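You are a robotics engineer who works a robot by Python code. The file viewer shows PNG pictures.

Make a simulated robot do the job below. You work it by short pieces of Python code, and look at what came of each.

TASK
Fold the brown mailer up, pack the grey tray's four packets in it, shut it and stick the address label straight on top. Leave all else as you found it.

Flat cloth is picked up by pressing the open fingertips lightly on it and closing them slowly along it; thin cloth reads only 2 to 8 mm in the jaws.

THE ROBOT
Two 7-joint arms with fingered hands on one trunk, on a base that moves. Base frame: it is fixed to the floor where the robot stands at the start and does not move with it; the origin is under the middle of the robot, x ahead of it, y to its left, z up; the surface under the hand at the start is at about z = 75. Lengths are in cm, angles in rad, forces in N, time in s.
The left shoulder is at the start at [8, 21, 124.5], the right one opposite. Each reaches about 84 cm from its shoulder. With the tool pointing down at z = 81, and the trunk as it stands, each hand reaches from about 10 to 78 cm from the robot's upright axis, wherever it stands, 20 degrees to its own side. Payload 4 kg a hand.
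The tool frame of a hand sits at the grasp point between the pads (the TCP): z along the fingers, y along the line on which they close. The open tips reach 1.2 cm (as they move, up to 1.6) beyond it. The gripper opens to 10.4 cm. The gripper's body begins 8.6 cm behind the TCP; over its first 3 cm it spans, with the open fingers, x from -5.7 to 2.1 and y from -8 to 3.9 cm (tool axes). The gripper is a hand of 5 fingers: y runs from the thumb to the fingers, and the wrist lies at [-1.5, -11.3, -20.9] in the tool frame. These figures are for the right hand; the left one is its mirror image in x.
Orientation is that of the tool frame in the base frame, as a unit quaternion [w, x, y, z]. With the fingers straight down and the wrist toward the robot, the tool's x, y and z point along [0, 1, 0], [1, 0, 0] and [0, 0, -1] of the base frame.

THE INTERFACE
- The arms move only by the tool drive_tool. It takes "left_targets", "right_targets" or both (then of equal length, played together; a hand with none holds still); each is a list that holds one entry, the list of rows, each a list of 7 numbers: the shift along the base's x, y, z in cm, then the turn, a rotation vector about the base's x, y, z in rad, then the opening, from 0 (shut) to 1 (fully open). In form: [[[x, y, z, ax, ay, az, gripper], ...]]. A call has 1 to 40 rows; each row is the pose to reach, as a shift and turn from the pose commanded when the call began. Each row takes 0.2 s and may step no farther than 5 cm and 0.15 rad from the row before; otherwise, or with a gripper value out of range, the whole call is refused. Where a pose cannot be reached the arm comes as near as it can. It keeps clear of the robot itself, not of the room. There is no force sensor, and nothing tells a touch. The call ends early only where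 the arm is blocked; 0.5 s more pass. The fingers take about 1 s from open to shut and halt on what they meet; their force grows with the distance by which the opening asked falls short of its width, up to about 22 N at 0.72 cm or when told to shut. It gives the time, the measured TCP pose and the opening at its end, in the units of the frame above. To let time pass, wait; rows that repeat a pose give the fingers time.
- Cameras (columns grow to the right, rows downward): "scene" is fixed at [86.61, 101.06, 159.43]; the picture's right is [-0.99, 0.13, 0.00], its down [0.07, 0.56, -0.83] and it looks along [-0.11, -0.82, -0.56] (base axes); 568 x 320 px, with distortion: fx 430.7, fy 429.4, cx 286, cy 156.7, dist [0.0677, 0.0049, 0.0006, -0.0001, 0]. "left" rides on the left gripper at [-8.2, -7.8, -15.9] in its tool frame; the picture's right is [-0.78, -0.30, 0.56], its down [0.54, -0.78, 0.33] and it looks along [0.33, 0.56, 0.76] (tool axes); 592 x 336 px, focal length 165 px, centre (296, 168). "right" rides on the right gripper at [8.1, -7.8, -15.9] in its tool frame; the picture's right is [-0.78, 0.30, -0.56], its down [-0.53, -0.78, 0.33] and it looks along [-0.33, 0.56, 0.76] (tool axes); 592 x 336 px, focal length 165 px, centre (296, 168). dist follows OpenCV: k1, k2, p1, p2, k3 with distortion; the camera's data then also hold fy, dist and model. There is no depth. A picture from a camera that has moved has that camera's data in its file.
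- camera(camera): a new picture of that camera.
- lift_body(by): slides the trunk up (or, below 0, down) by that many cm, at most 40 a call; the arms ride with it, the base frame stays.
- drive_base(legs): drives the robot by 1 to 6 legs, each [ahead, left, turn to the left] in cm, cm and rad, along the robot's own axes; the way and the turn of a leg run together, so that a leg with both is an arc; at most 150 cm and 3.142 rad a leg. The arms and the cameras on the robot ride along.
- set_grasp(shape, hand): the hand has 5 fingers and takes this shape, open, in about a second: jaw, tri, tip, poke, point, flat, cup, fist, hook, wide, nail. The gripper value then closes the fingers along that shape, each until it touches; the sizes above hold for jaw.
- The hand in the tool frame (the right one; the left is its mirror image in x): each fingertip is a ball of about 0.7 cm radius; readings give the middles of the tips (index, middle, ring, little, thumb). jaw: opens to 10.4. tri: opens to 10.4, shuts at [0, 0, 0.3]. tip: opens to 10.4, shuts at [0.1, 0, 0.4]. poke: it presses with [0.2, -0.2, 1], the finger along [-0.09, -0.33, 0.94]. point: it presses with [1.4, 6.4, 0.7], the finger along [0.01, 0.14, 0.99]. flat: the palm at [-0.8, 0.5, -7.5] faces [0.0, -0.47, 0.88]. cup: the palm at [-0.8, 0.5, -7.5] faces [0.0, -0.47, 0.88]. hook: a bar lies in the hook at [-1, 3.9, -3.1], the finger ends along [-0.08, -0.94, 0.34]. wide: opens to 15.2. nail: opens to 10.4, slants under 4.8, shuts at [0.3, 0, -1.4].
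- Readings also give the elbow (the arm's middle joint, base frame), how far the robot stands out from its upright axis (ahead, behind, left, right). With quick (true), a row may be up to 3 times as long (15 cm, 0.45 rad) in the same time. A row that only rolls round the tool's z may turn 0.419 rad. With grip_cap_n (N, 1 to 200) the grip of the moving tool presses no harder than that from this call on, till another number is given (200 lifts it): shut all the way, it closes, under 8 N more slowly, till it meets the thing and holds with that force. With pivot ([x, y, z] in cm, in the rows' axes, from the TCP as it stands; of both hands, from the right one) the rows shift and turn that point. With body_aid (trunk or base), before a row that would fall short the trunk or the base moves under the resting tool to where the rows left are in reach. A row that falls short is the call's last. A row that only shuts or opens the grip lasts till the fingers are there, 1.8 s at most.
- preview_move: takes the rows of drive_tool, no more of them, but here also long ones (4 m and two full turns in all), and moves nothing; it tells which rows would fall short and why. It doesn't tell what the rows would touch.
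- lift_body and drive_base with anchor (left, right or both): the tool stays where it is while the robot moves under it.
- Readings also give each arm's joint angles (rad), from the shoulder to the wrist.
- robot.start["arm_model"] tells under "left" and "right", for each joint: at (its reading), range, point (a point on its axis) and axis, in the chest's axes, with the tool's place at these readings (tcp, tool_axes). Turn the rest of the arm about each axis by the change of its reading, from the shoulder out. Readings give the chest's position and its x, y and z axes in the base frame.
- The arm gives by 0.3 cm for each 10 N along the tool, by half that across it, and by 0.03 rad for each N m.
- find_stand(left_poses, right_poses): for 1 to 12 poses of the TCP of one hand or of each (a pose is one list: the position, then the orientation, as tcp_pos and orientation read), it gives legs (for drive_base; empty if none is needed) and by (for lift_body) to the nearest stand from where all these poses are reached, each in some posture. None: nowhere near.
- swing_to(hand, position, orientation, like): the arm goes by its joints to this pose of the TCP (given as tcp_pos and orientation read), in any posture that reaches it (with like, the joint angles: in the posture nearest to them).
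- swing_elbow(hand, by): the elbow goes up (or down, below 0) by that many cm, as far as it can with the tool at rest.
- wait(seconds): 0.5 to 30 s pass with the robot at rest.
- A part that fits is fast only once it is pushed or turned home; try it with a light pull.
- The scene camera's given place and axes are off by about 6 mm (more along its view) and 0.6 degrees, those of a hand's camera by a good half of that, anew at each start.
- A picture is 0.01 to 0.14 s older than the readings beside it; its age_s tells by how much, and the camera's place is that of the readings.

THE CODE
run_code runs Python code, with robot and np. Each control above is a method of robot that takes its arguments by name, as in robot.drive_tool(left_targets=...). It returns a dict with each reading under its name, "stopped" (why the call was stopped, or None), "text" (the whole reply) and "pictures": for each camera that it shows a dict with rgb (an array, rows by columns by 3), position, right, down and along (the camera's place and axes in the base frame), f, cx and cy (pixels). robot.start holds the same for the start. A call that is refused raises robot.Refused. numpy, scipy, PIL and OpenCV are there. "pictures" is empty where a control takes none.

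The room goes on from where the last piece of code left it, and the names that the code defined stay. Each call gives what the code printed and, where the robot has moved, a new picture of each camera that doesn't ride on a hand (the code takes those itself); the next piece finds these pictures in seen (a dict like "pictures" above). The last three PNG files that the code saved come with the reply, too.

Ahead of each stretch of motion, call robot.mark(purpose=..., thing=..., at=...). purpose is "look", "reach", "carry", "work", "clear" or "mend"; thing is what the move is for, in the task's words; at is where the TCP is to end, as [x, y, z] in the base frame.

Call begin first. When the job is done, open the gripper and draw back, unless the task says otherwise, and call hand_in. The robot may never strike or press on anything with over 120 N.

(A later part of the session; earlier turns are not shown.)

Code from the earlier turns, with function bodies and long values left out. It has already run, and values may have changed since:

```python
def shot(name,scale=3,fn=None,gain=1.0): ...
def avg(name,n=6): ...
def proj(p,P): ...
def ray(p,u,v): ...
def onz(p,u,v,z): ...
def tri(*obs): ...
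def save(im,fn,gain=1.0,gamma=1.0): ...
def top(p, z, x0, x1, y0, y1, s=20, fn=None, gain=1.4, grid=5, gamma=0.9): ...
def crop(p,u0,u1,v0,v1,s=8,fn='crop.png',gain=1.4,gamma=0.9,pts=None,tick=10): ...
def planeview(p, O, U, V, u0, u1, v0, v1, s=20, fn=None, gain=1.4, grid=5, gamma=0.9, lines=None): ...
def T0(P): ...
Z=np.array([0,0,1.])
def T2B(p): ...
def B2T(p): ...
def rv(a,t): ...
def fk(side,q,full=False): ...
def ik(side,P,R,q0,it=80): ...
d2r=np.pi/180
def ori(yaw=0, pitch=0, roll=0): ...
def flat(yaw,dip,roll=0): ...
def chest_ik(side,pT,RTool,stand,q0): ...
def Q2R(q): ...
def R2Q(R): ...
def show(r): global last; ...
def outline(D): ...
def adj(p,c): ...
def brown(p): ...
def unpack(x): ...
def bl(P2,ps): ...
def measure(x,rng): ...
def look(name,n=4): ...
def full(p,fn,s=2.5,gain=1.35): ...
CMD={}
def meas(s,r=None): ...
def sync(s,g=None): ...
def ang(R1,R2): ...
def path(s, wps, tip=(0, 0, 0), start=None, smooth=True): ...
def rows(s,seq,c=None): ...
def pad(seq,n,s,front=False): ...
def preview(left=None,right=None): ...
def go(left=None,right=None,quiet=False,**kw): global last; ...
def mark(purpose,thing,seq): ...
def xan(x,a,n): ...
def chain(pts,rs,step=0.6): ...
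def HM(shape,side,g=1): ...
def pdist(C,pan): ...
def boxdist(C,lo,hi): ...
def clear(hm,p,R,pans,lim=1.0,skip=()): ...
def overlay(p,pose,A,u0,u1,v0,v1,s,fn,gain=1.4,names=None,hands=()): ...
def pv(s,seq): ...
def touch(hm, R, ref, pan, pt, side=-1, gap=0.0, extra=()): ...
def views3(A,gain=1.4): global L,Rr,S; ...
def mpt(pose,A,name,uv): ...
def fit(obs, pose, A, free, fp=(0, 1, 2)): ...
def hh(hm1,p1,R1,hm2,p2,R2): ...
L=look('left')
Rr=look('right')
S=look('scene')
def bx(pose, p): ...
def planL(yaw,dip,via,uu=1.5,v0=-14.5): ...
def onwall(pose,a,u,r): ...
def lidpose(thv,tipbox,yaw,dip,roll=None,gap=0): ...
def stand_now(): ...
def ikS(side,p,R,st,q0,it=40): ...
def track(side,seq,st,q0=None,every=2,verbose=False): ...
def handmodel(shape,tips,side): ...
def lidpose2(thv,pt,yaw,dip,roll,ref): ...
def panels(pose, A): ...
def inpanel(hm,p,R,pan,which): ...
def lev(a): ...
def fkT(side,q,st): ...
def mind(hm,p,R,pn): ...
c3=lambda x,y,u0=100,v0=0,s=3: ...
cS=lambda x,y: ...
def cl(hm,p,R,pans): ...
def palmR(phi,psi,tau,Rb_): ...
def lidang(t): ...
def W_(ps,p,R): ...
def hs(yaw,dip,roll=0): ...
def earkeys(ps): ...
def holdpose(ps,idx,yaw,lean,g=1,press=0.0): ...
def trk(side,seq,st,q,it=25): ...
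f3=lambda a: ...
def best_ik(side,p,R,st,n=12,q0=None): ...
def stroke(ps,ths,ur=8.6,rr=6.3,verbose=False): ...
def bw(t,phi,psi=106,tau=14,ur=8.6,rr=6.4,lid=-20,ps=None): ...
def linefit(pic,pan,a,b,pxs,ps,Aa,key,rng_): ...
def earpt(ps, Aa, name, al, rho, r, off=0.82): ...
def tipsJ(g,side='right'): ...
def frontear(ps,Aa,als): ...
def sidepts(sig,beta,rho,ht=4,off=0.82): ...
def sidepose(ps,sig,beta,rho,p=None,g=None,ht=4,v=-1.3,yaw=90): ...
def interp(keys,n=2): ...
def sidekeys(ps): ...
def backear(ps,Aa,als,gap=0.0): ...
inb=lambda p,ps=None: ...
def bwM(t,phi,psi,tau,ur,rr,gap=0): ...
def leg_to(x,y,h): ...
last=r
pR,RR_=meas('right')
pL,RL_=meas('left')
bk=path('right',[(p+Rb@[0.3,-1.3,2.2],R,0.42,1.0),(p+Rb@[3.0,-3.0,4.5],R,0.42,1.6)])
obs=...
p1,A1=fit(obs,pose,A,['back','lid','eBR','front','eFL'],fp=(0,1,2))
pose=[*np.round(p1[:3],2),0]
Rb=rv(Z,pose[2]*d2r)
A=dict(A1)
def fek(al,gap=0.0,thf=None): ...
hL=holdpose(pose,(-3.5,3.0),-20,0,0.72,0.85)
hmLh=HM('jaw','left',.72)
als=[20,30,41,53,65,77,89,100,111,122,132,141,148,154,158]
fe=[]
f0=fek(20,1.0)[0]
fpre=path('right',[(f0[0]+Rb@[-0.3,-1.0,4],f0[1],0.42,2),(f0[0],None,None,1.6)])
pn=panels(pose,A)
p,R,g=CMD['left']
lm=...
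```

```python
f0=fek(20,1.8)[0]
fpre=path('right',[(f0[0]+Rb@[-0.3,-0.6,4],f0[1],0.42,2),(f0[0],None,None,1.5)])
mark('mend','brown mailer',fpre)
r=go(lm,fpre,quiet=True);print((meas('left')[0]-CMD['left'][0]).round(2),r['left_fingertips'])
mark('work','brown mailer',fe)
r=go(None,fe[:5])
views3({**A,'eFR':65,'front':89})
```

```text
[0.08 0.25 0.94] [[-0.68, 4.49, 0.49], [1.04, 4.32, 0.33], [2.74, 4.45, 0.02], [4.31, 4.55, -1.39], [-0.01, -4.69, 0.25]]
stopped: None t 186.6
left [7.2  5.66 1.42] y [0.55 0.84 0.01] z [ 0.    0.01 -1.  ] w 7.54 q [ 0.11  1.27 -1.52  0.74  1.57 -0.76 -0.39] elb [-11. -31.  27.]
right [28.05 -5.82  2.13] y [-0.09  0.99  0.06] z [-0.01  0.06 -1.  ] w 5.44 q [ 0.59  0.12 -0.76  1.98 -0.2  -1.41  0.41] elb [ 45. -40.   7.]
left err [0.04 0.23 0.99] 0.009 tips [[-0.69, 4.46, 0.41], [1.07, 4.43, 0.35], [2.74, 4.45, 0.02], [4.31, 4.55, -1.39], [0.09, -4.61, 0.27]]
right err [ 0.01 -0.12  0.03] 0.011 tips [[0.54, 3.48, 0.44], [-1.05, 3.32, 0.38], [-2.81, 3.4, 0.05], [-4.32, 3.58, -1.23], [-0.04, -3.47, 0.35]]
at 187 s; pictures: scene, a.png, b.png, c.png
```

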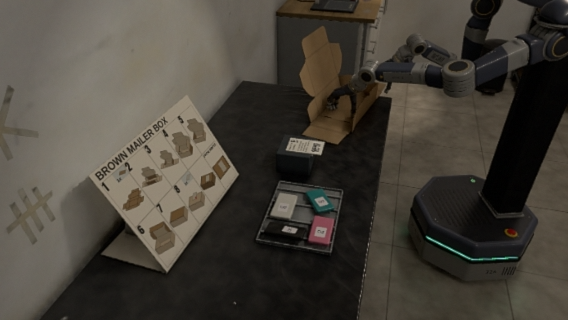

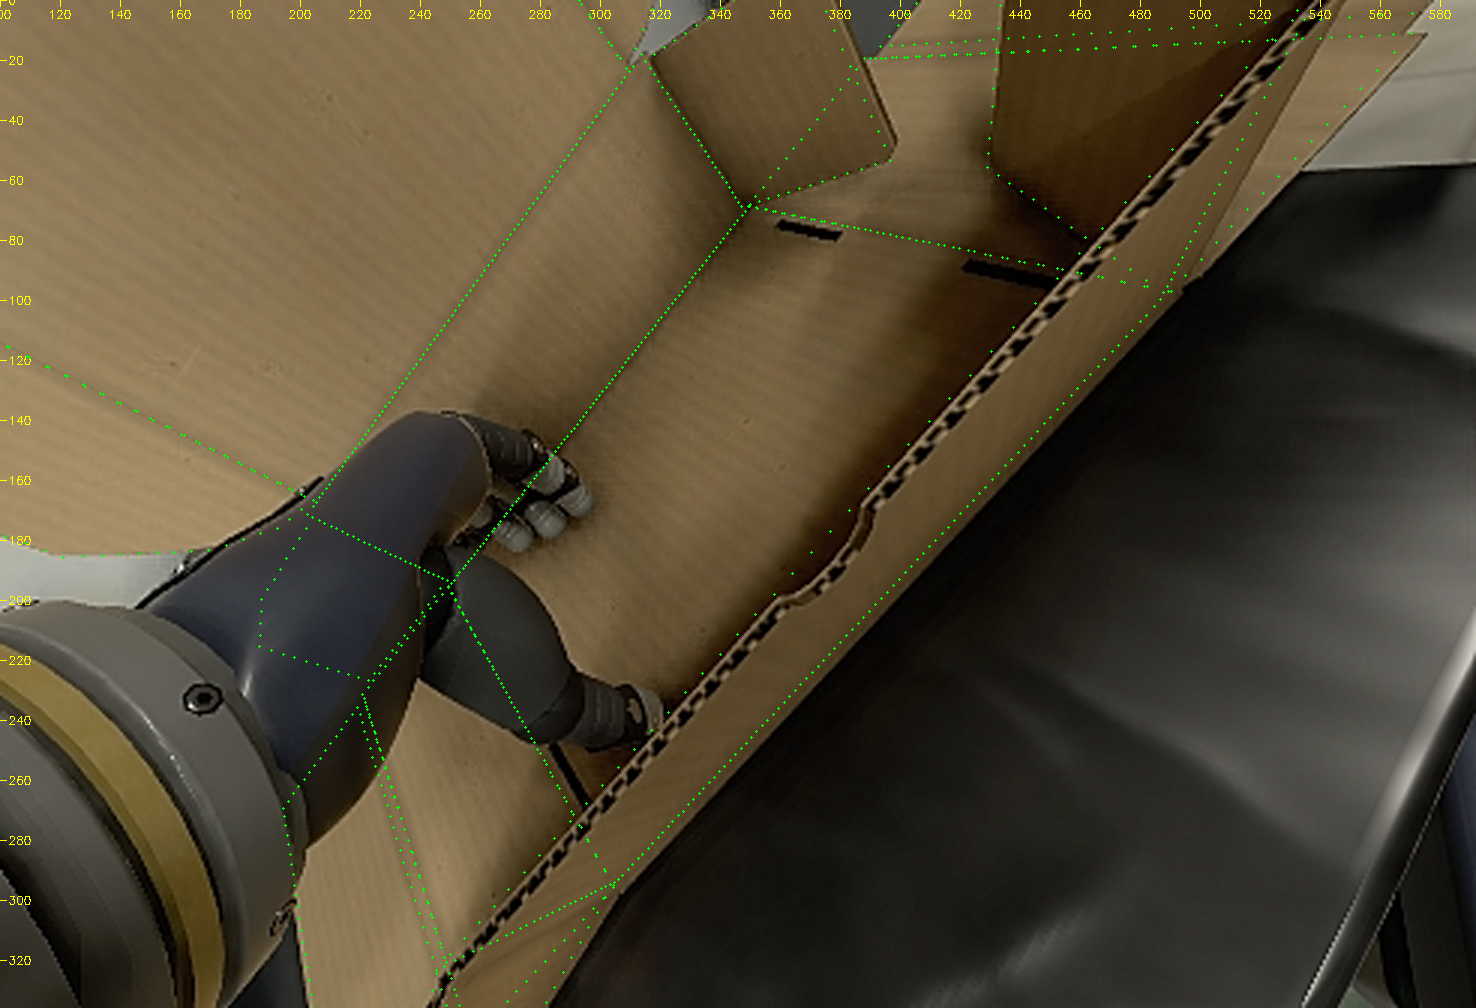

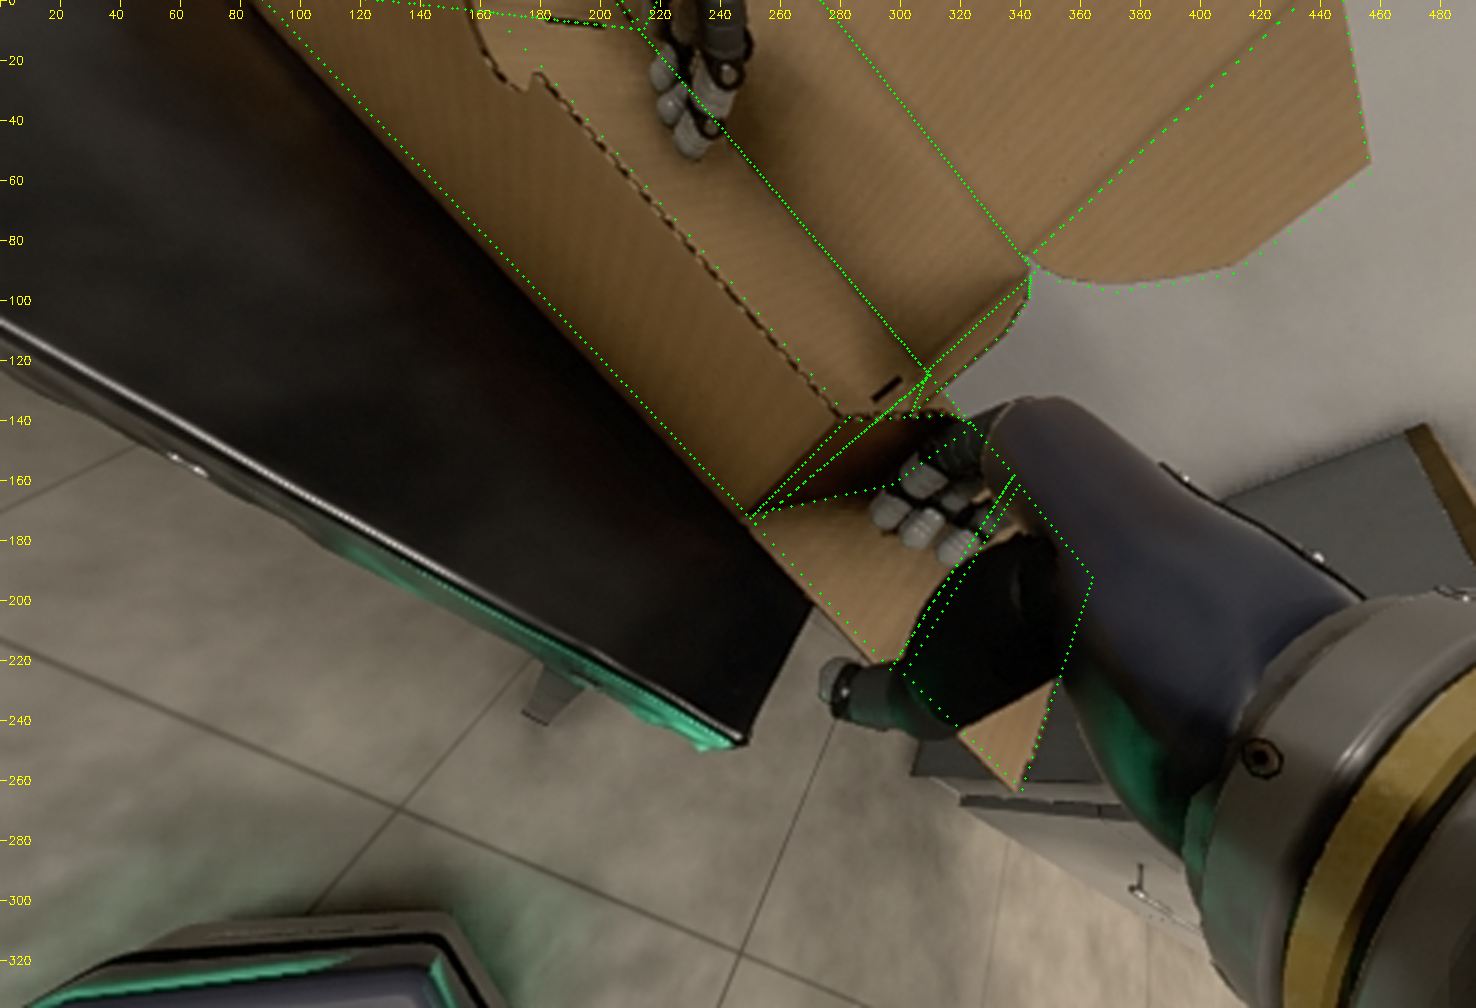

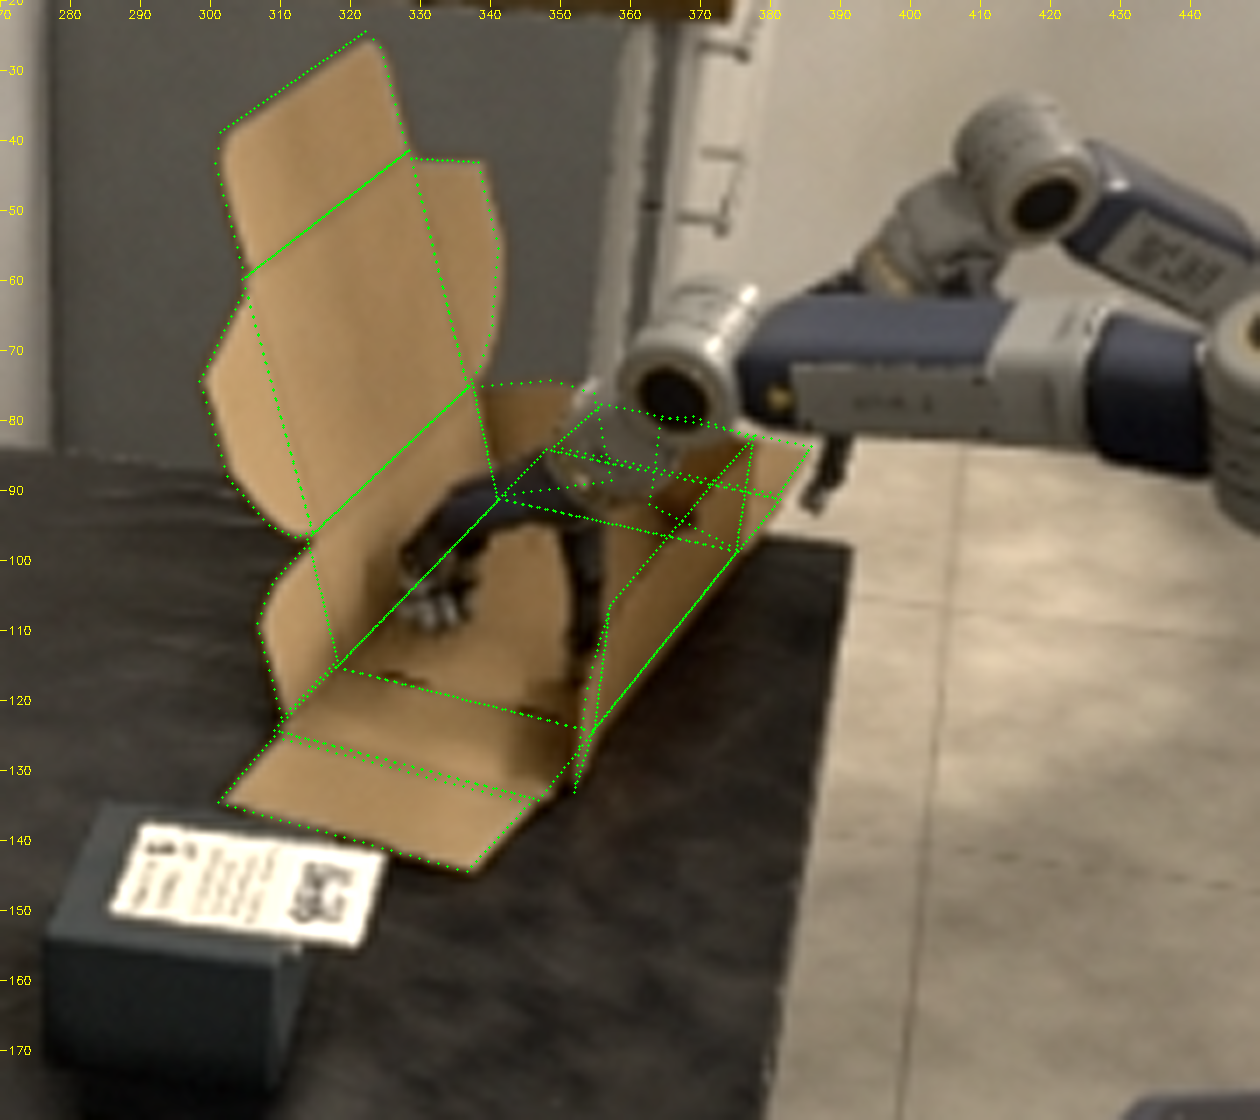

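```python
r=go(None,fe[5:])
views3({**A,'eFR':156,'front':89})
```

```text
stopped: None t 189.1
left [7.23 5.69 1.33] y [0.55 0.84 0.01] z [ 0.    0.01 -1.  ] w 7.38 q [ 0.1   1.27 -1.53  0.74  1.56 -0.76 -0.38] elb [-11. -31.  28.]
right [19.91 -3.57  4.13] y [-0.18  0.97  0.14] z [-0.03  0.14 -0.99] w 2.53 q [ 0.42  0.35 -0.88  1.83 -0.19 -1.43  0.65] elb [ 45. -32.   8.]
left err [0.06 0.27 0.9 ] 0.008 tips [[-0.69, 4.46, 0.41], [1.23, 4.67, 0.45], [2.74, 4.45, 0.02], [4.31, 4.55, -1.39], [-0.15, -4.34, 0.32]]
right err [ 0.21 -0.21 -0.02] 0.006 tips [[0.67, 1.74, 0.13], [-1.08, 1.46, 0.16], [-2.82, 1.81, 0.01], [-4.36, 2.16, -1.12], [0.19, -0.63, 0.03]]
at 189 s; pictures: scene, a.png, b.png, c.png
```

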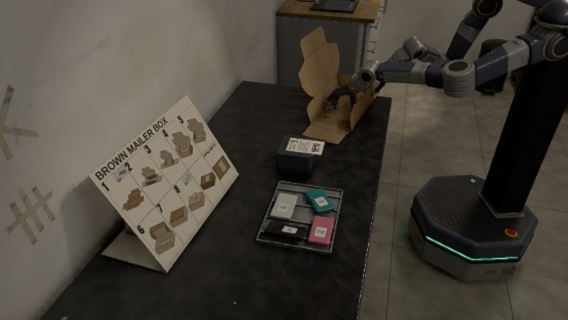

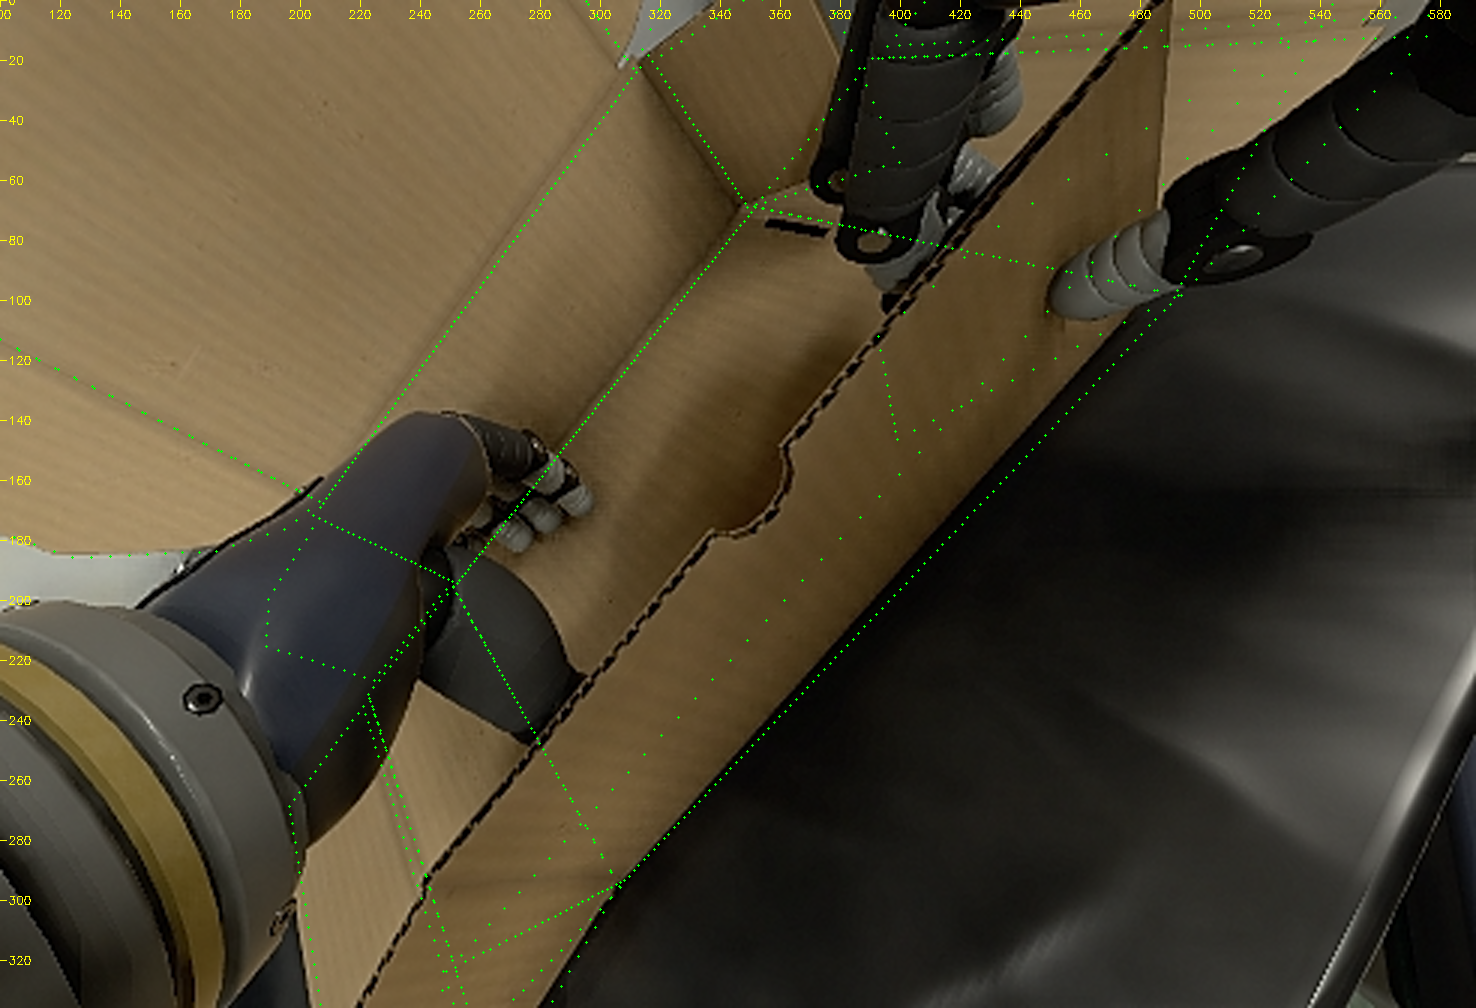

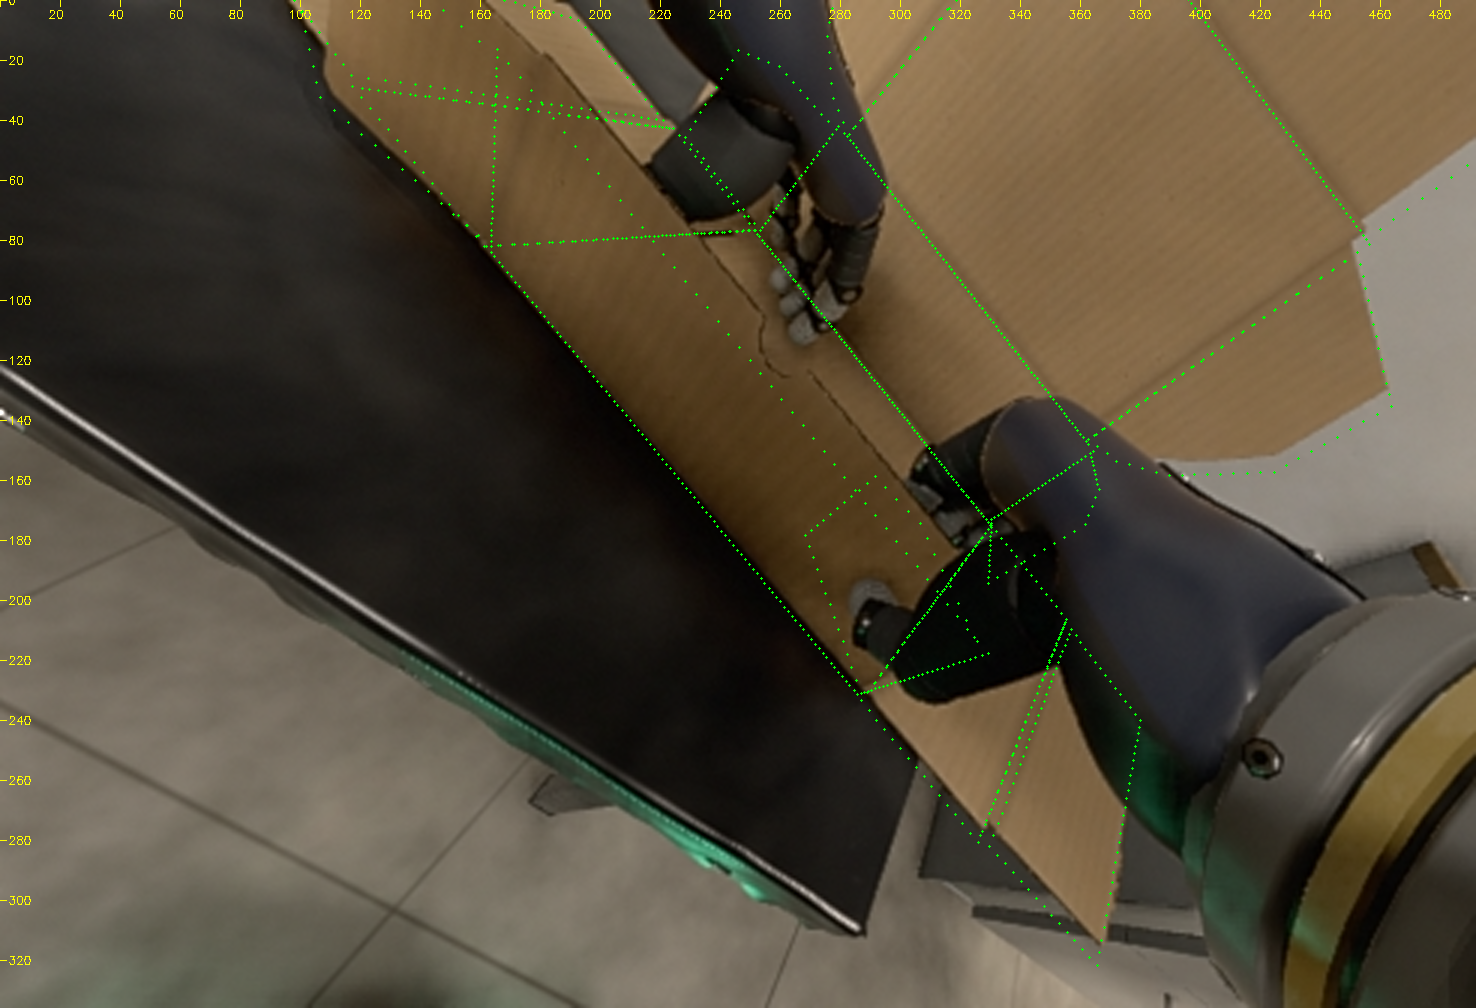

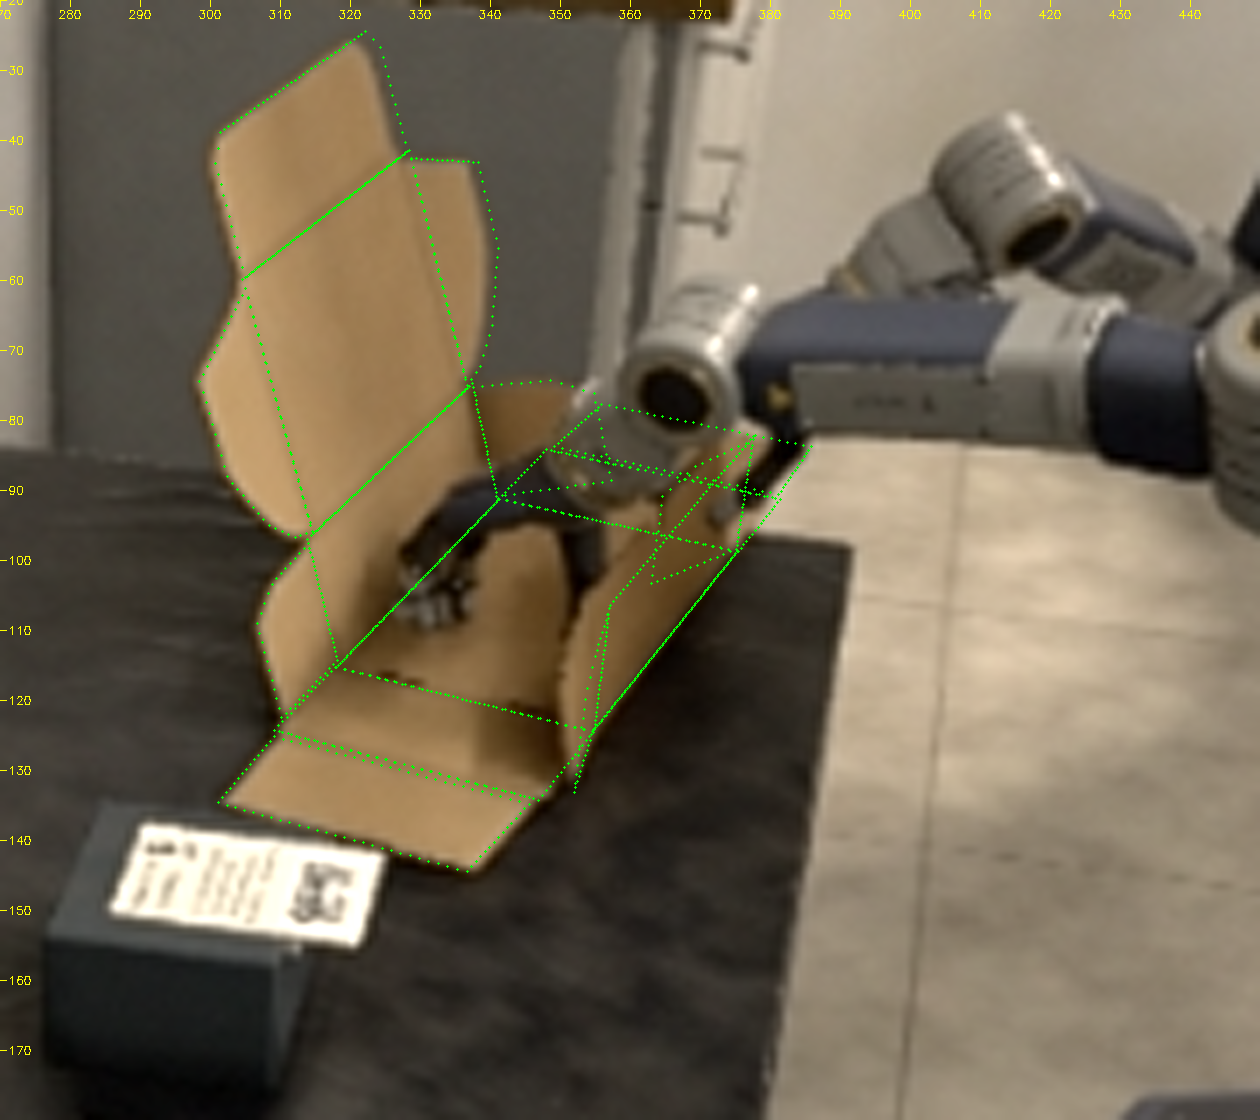

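```python
p,R,g=CMD['right'];tb=p+R@tipsJ(g)[4]
rel=[[tb-R@tipsJ(gg)[4],R,gg] for gg in(0.34,0.44,0.54,0.62,0.68)]
rel+=path('right',[(rel[-1][0]+Rb@[0,-0.5,2.5],R,0.68,1.3),(rel[-1][0]+Rb@[1.5,-1.0,7.5],Rb@ori(34,14),0.7,2.2)],start=rel[-1])
pn=panels(pose,{**A,'front':88,'eFR':97})
for i,q in enumerate(rel): print(i,clear(HM('jaw','right',q[2]),q[0],q[1],pn,1.0),hh(hmLh,*hL[:2],HM('jaw','right',q[2]),q[0],q[1]))
print(pv('right',rel))
mark('clear','brown mailer',rel)
r=go(None,rel)
views3({**A,'eFR':95,'front':86})
```

```text
0 ['front-thumb -0.2', 'eFR-little -0.6'] cam/cam 5.2
1 ['front-thumb -0.2', 'eFR-little -0.8'] cam/cam 4.7
2 ['front-thumb -0.2', 'eFR-little -0.4'] cam/cam 4.2
3 ['front-thumb -0.2', 'eFR-little 0.3'] cam/cam 3.9
4 ['front-thumb -0.3', 'eFR-little 0.9'] cam/cam 3.6
5 ['front-thumb -0.1'] cam/cam 4.1
6 ['front-thumb 0.1'] cam/cam 4.8
7 ['front-thumb 0.3'] cam/thumb 5.9
8 ['front-thumb 0.7'] cam/palm 6.7
9 [] cam/palm 7.6
every row is in reach
stopped: None t 191.7
left [7.2  5.98 1.45] y [0.54 0.84 0.  ] z [ 0.  0. -1.] w 7.17 q [ 0.1   1.27 -1.53  0.74  1.56 -0.76 -0.38] elb [-11. -31.  27.]
right [20.58 -2.64 11.73] y [-0.34  0.91  0.25] z [-0.09  0.23 -0.97] w 7.12 q [ 0.47  0.45 -0.81  1.99  0.   -1.46  0.42] elb [ 46. -30.   9.]
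left err [0.04 0.56 1.02] 0.01 tips [[-0.59, 4.25, 0.44], [1.2, 4.72, 0.25], [2.74, 4.45, 0.02], [4.31, 4.55, -1.39], [-0.07, -4.4, 0.31]]
right err [ 0.07 -0.2  -0.19] 0.005 tips [[0.65, 4.27, 0.47], [-1.05, 4.31, 0.42], [-2.82, 4.28, 0.14], [-4.2, 4.18, -1.21], [0.03, -4.39, 0.42]]
at 192 s; pictures: scene, a.png, b.png, c.png
```

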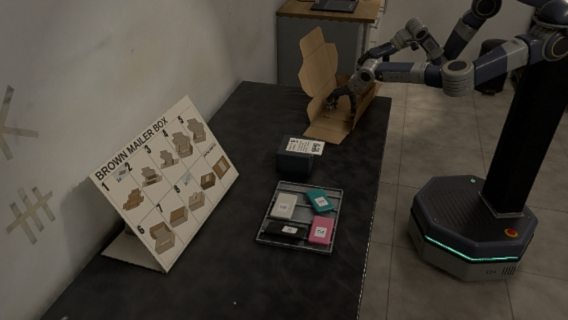

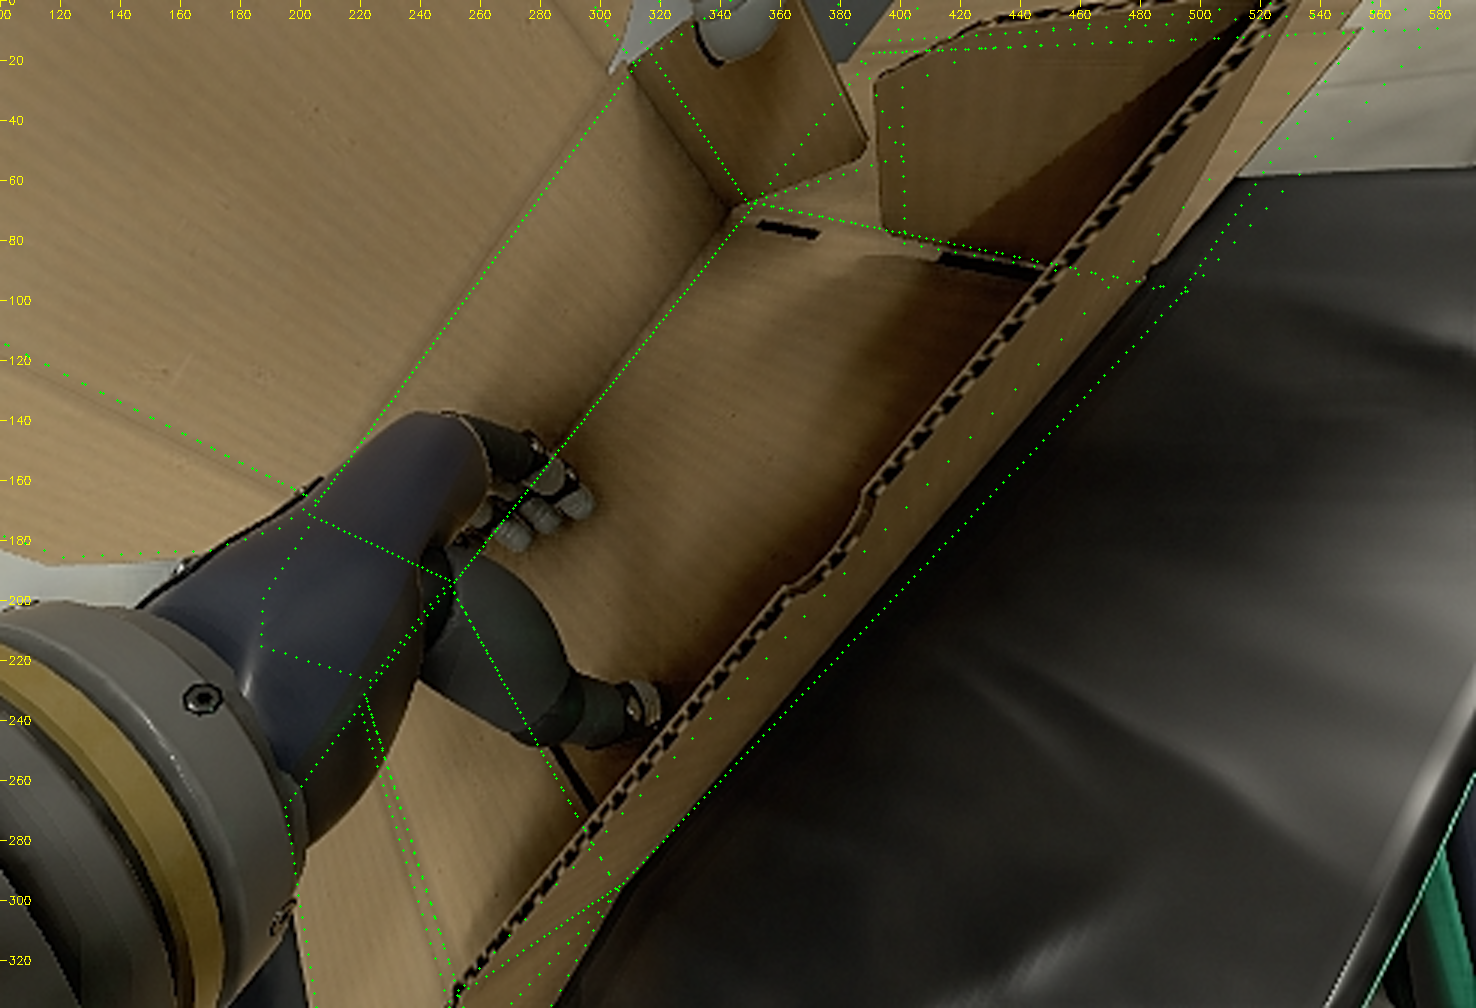

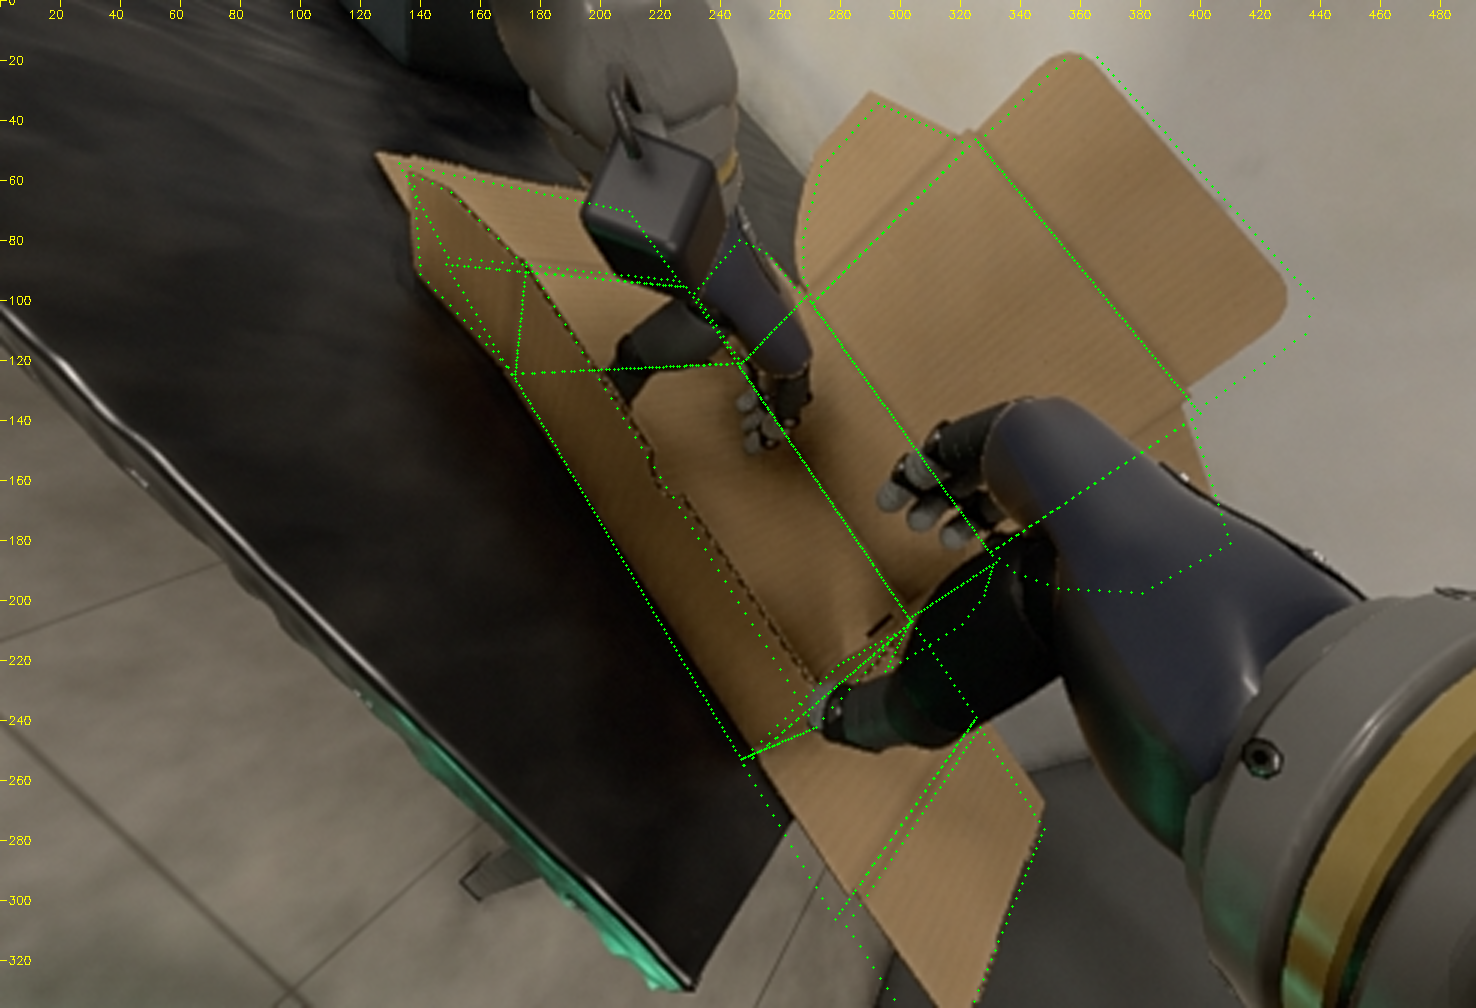

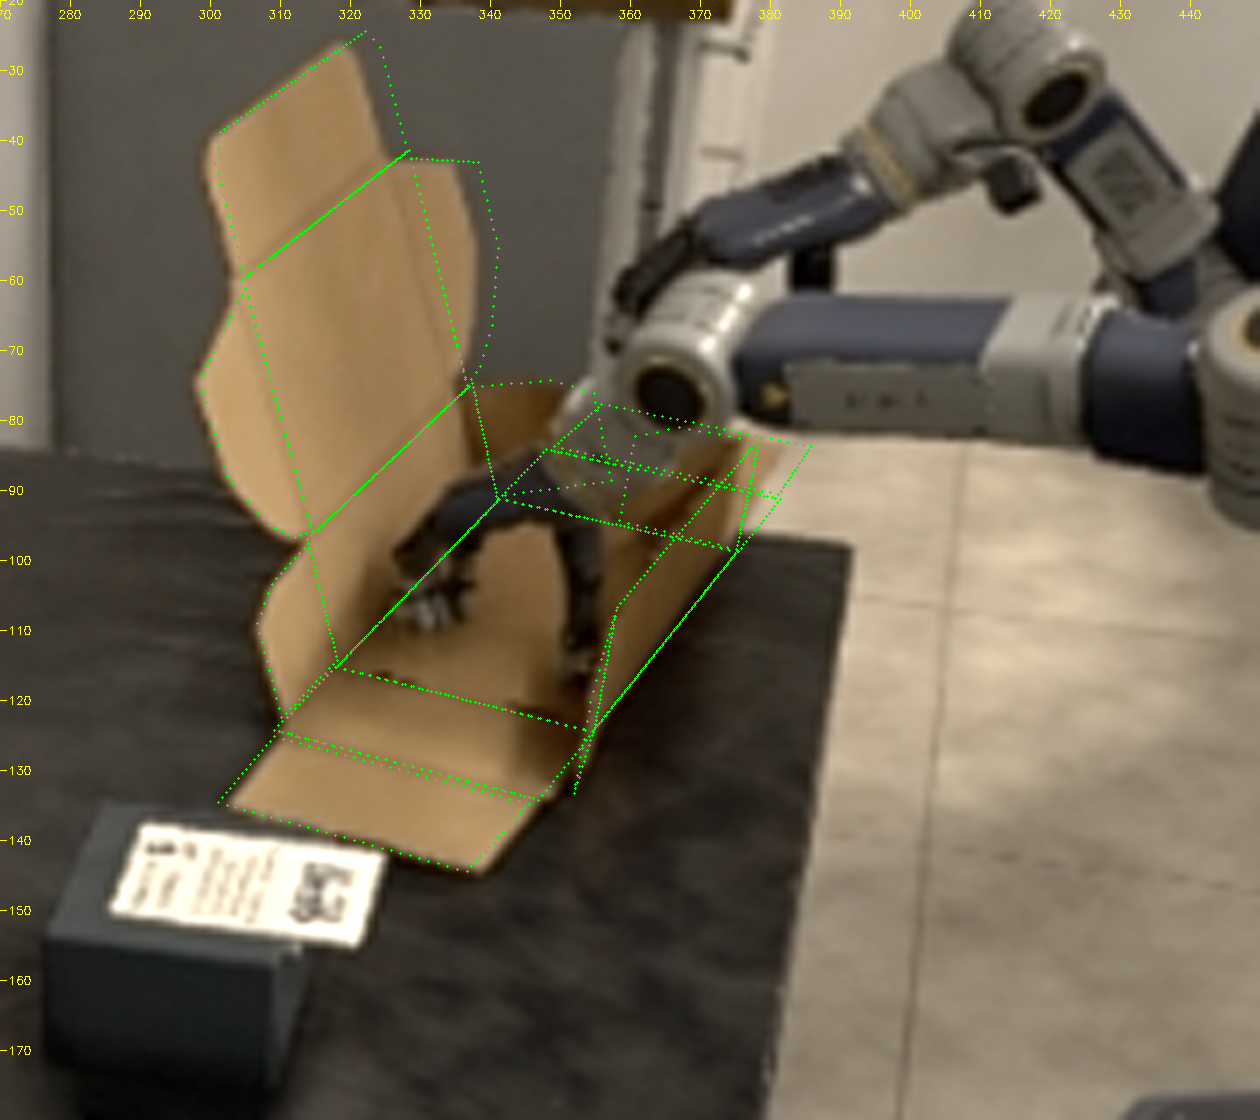

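```python
obs=[(L,'base',(11.47,4.05),c3(788,229)),(L,'base',(12.1,7.7),c3(735,207)),(L,'back',(11.05,15.45),c3(610,75)),(L,'sR',(20.1,-7.75),c3(1361,27)),(L,'eBR',(19.1,8.3),c3(867,150)),(L,'eFR',(19.1,-13.7),c3(877,80)),(L,'eFR',(19.1,-8.3),c3(884,227)),(L,'front',(11.8,-15.43),c3(1275,3)),
(Rr,'dL',(-18,27.2),c3(870,92,0)),(Rr,'lid',(11.05,30.3),c3(1185,392,0)),(Rr,'iL',(-28.28,-7.1),c3(376,153,0)),(Rr,'iR',(28.28,7.1),c3(1045,803,0)),(Rr,'base',(11.47,4.05),c3(880,625,0)),(Rr,'front',(11.8,-15.43),c3(818,684,0)),
(S,'iL',(-28.28,7.1),cS(226,803)),(S,'iL',(-28.28,-7.1),cS(484,874)),(S,'dL',(-18,27.2),cS(196,385)),(S,'base',(-11.47,4.05),cS(404,679))]
obs=[o for o in obs if not(o[0] is L and o[1]=='front')]
p1,A1=fit(obs,pose,{**A,'eFR':95},['back','lid','eBR','eFR','front'],fp=(0,1,2))
print(linefit(L,'front',(-11.8,-15.43),(11.8,-15.43),[c3(1100,222),c3(650,750),c3(500,940)],p1,A1,'front',np.arange(75,100,.5)))
overlay(L,p1,A1,290,560,0,130,5,'a.png',1.8)
```

```text
pose [ 12.48   5.55 -11.05   0.  ] {'back': np.float64(73.3), 'lid': np.float64(-2.8), 'eBR': np.float64(77.9), 'eFR': np.float64(88.3), 'front': np.float64(88.0)} res [-0.9  2.7 -1.   2.2  0.1  3.2 -0.4  3.3  0.9  0.5 -0.2  0.9  1.9  0.2
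 -0.6  0.4  1.3  2.3  1.9  1.9 -0.2  0.1 -0.   0.1  5.2  7.7 -0.2  1.3
 -0.6  0.4 -0.2  0.7 -1.   0.5]
(np.float64(1.1547949895285012), np.float64(87.0))
at 192 s; pictures: a.png
```

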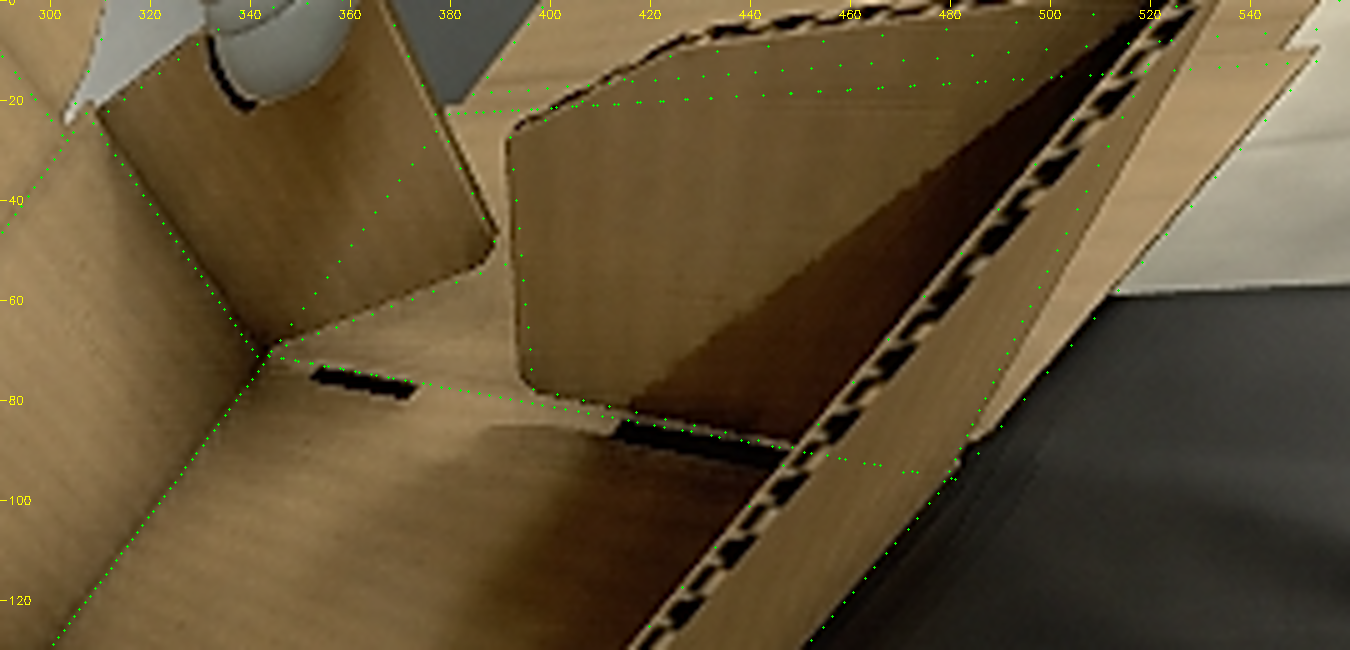

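```python
pose=[12.62,5.55,-11.05,0];Rb=rv(Z,pose[2]*d2r);A=dict(A1);A.update(front=87,eFR=90,eBR=79,back=73.3)
G=0.56;hmG=HM('jaw','right',G);mF=np.isin(hmG[1],['index','middle','ring','little','palm']);hmGf=(hmG[0][mF],hmG[1][mF]);TG=tipsJ(G)
def sideA(sig,beta): return {**A,'sR':sig,'tR':beta/2,'iR':beta/2,'eBR':np.interp(sig,[55,90],[79,90])}
def sidek(sig,beta,rho,p,yaw,gap=0,v=0.0):
    R=Rb@ori(yaw,p);pn=panels(pose,sideA(sig,beta))
    return [touch(hmGf,R,TG[1],pn['iR'],(20.72+rho,v),gap=gap),R,G],pn
plan=[(0,0,4.6,46,72),(7,6,4.5,47,72),(15,13,4.4,48,73),(24,20,4.2,50,75),(33,26,4.0,52,77),(42,31,3.8,54,79),(51,35,3.6,56,81),(60,38,3.4,58,84),(69,40,3.3,60,86),(78,43,3.2,61,88),(86,47,3.1,62,90),(90,56,3.1,61,90),
 (90,68,3.3,56,90),(90,80,3.7,49,90),(90,92,4.3,42,90),(90,103,4.9,34,90),(90,114,5.5,26,90),(90,124,6.0,19,90)]
sq=[]
for a in plan:
    k_,pn=sidek(*a);sq.append(k_)
    print(a[:2],inb(k_[0]+k_[1]@TG[1]).round(1),inb(k_[0]+k_[1]@TG[4]).round(1),clear(hmG,k_[0],k_[1],pn,1.0),hh(hmLh,*hL[:2],hmG,k_[0],k_[1]))
s0=sidek(*plan[0],gap=0.8)[0];tp0=s0[0]+s0[1]@TG[1];sync('right',0.7)
spre=path('right',[(bx(pose,(22,-1,10)),Rb@ori(55,18),0.6,3.2),(bx(pose,(31.8,-0.5,2.5)),Rb@ori(68,28),G,3),(bx(pose,(30.3,-0.3,-2.6)),Rb@ori(71,38),G,2.2),(tp0,s0[1],G,1.8)],tip=TG[1])
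pn=panels(pose,A)
for i,q in enumerate(spre): print(i,clear(HM('jaw','right',q[2]),q[0],q[1],pn,1.0),end=' ')
print();print(pv('right',spre+sq))
```

```text
(0, 0) [25.3  0.  -5.6] [ 29.9  -2.7 -10.7] ['iR-middle 0.0'] index/index 27.4
(7, 6) [26.1  0.  -2.5] [30.6 -2.6 -7.7] ['iR-middle 0.0'] index/index 27.7
(15, 13) [26.1  0.   0.9] [30.6 -2.5 -4.5] ['iR-middle 0.0'] index/index 27.4
(24, 20) [24.8  0.   4.6] [29.2 -2.3 -0.9] ['iR-middle 0.0'] index/index 26.0
(33, 26) [22.6  0.   7.4] [26.9 -2.1  1.7] ['iR-middle 0.0'] palm/index 24.1
(42, 31) [20.5 -0.   9.2] [24.7 -1.9  3.4] ['iR-index 0.0'] cam/index 21.8
(51, 35) [18.7  0.  10.3] [22.7 -1.7  4.3] ['iR-index 0.0'] cam/index 19.9
(60, 38) [16.7 -0.  11. ] [20.6 -1.5  4.9] ['iR-index 0.0'] cam/index 18.1
(69, 40) [14.7  0.  11.5] [18.4 -1.4  5.2] ['iR-index 0.0'] cam/index 16.5
(78, 43) [12.7 -0.  11.6] [16.4 -1.2  5.3] ['iR-middle 0.0'] palm/middle 14.7
(86, 47) [10.9  0.  11.4] [14.5 -1.1  5. ] ['iR-middle 0.0'] palm/middle 12.9
(90, 56) [ 9.7 -0.  11. ] [13.4 -1.1  4.6] ['eFR-thumb 0.8', 'sR-thumb 0.5', 'iR-middle 0.0'] palm/middle 11.6
(90, 68) [ 9.  -0.  10.5] [13.2 -1.1  4.5] ['eFR-thumb 0.6', 'sR-thumb 0.3', 'iR-middle 0.0'] palm/middle 10.9
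(90, 80) [ 8.2 -0.   9.9] [13.1 -1.1  4.5] ['eFR-thumb 0.5', 'sR-thumb 0.2', 'iR-middle 0.0'] palm/middle 10.0
(90, 92) [ 7.3 -0.   9.1] [12.9 -1.1  4.3] ['eFR-thumb 0.3', 'sR-thumb -0.0', 'iR-middle 0.0'] palm/middle 9.0
(90, 103) [6.7 0.  8.1] [12.8 -1.1  4.1] ['eFR-thumb 0.2', 'sR-thumb -0.1', 'iR-middle 0.0'] palm/middle 8.2
(90, 114) [ 6.2 -0.   6.8] [12.9 -1.1  3.8] ['eFR-thumb 0.3', 'sR-thumb -0.0', 'iR-middle 0.0'] palm/middle 7.4
(90, 124) [6.1 0.  5.6] [13.1 -1.1  3.4] ['eFR-thumb 0.5', 'sR-thumb 0.2', 'iR-middle 0.0'] palm/middle 7.0
0 [] 1 [] 2 [] 3 [] 4 [] 5 [] 6 [] 7 [] 8 [] 9 [] 10 [] 11 ['iR-middle 0.9'] 12 ['iR-middle 0.3'] 13 ['iR-middle 0.5'] 14 ['iR-middle 0.8'] 
every row is in reach
at 192 s; pictures: scene
```

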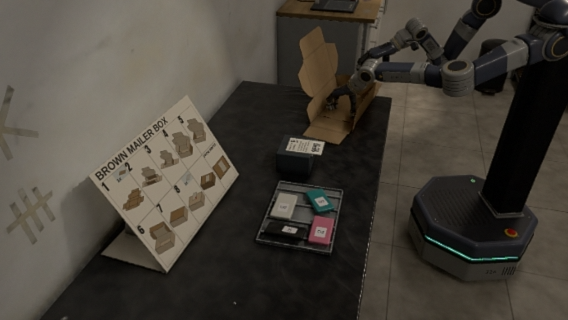

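```python
spre=path('right',[(bx(pose,(22,-1,10)),Rb@ori(55,18),0.6,3.2),(bx(pose,(32.6,-0.5,2.5)),Rb@ori(66,26),G,3),(bx(pose,(31.0,-0.3,-3.6)),Rb@ori(70,36),G,2.2),(tp0,s0[1],G,1.8)],tip=TG[1])
for i,q in enumerate(spre): print(i,clear(HM('jaw','right',q[2]),q[0],q[1],pn,1.0),end=' ')
t=pv('right',spre+sq);print(t);assert t.startswith('every')
mark('reach','brown mailer',spre)
r=go(None,spre,quiet=True)
mark('work','brown mailer',sq)
r=go(None,sq[:8])
views3(sideA(60,38))
```

```text
0 [] 1 [] 2 [] 3 [] 4 [] 5 [] 6 [] 7 [] 8 [] 9 [] 10 [] 11 [] 12 [] 13 ['iR-middle 0.9'] 14 ['iR-middle 0.9'] 15 ['iR-middle 0.8'] every row is in reach
stopped: None t 197.3
left [7.24 5.99 1.44] y [0.54 0.84 0.01] z [ 0.    0.01 -1.  ] w 7.18 q [ 0.1   1.27 -1.52  0.74  1.56 -0.76 -0.38] elb [-11. -31.  27.]
right [30.88  0.88  8.46] y [-0.51  0.16  0.85] z [-0.81  0.25 -0.53] w 5.83 q [ 0.99  0.38 -0.5   1.23  1.83 -1.45 -1.58] elb [ 49. -35.   8.]
left err [0.08 0.57 1.01] 0.009 tips [[-0.59, 4.25, 0.44], [1.25, 4.64, 0.2], [2.74, 4.45, 0.02], [4.31, 4.55, -1.39], [-0.07, -4.4, 0.31]]
right err [0.06 0.24 0.28] 0.003 tips [[0.6, 3.65, 0.37], [-1.16, 3.74, 0.42], [-2.78, 3.7, 0.15], [-4.25, 3.95, -1.19], [-0.04, -3.74, 0.33]]
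at 197 s; pictures: scene, a.png, b.png, c.png
```

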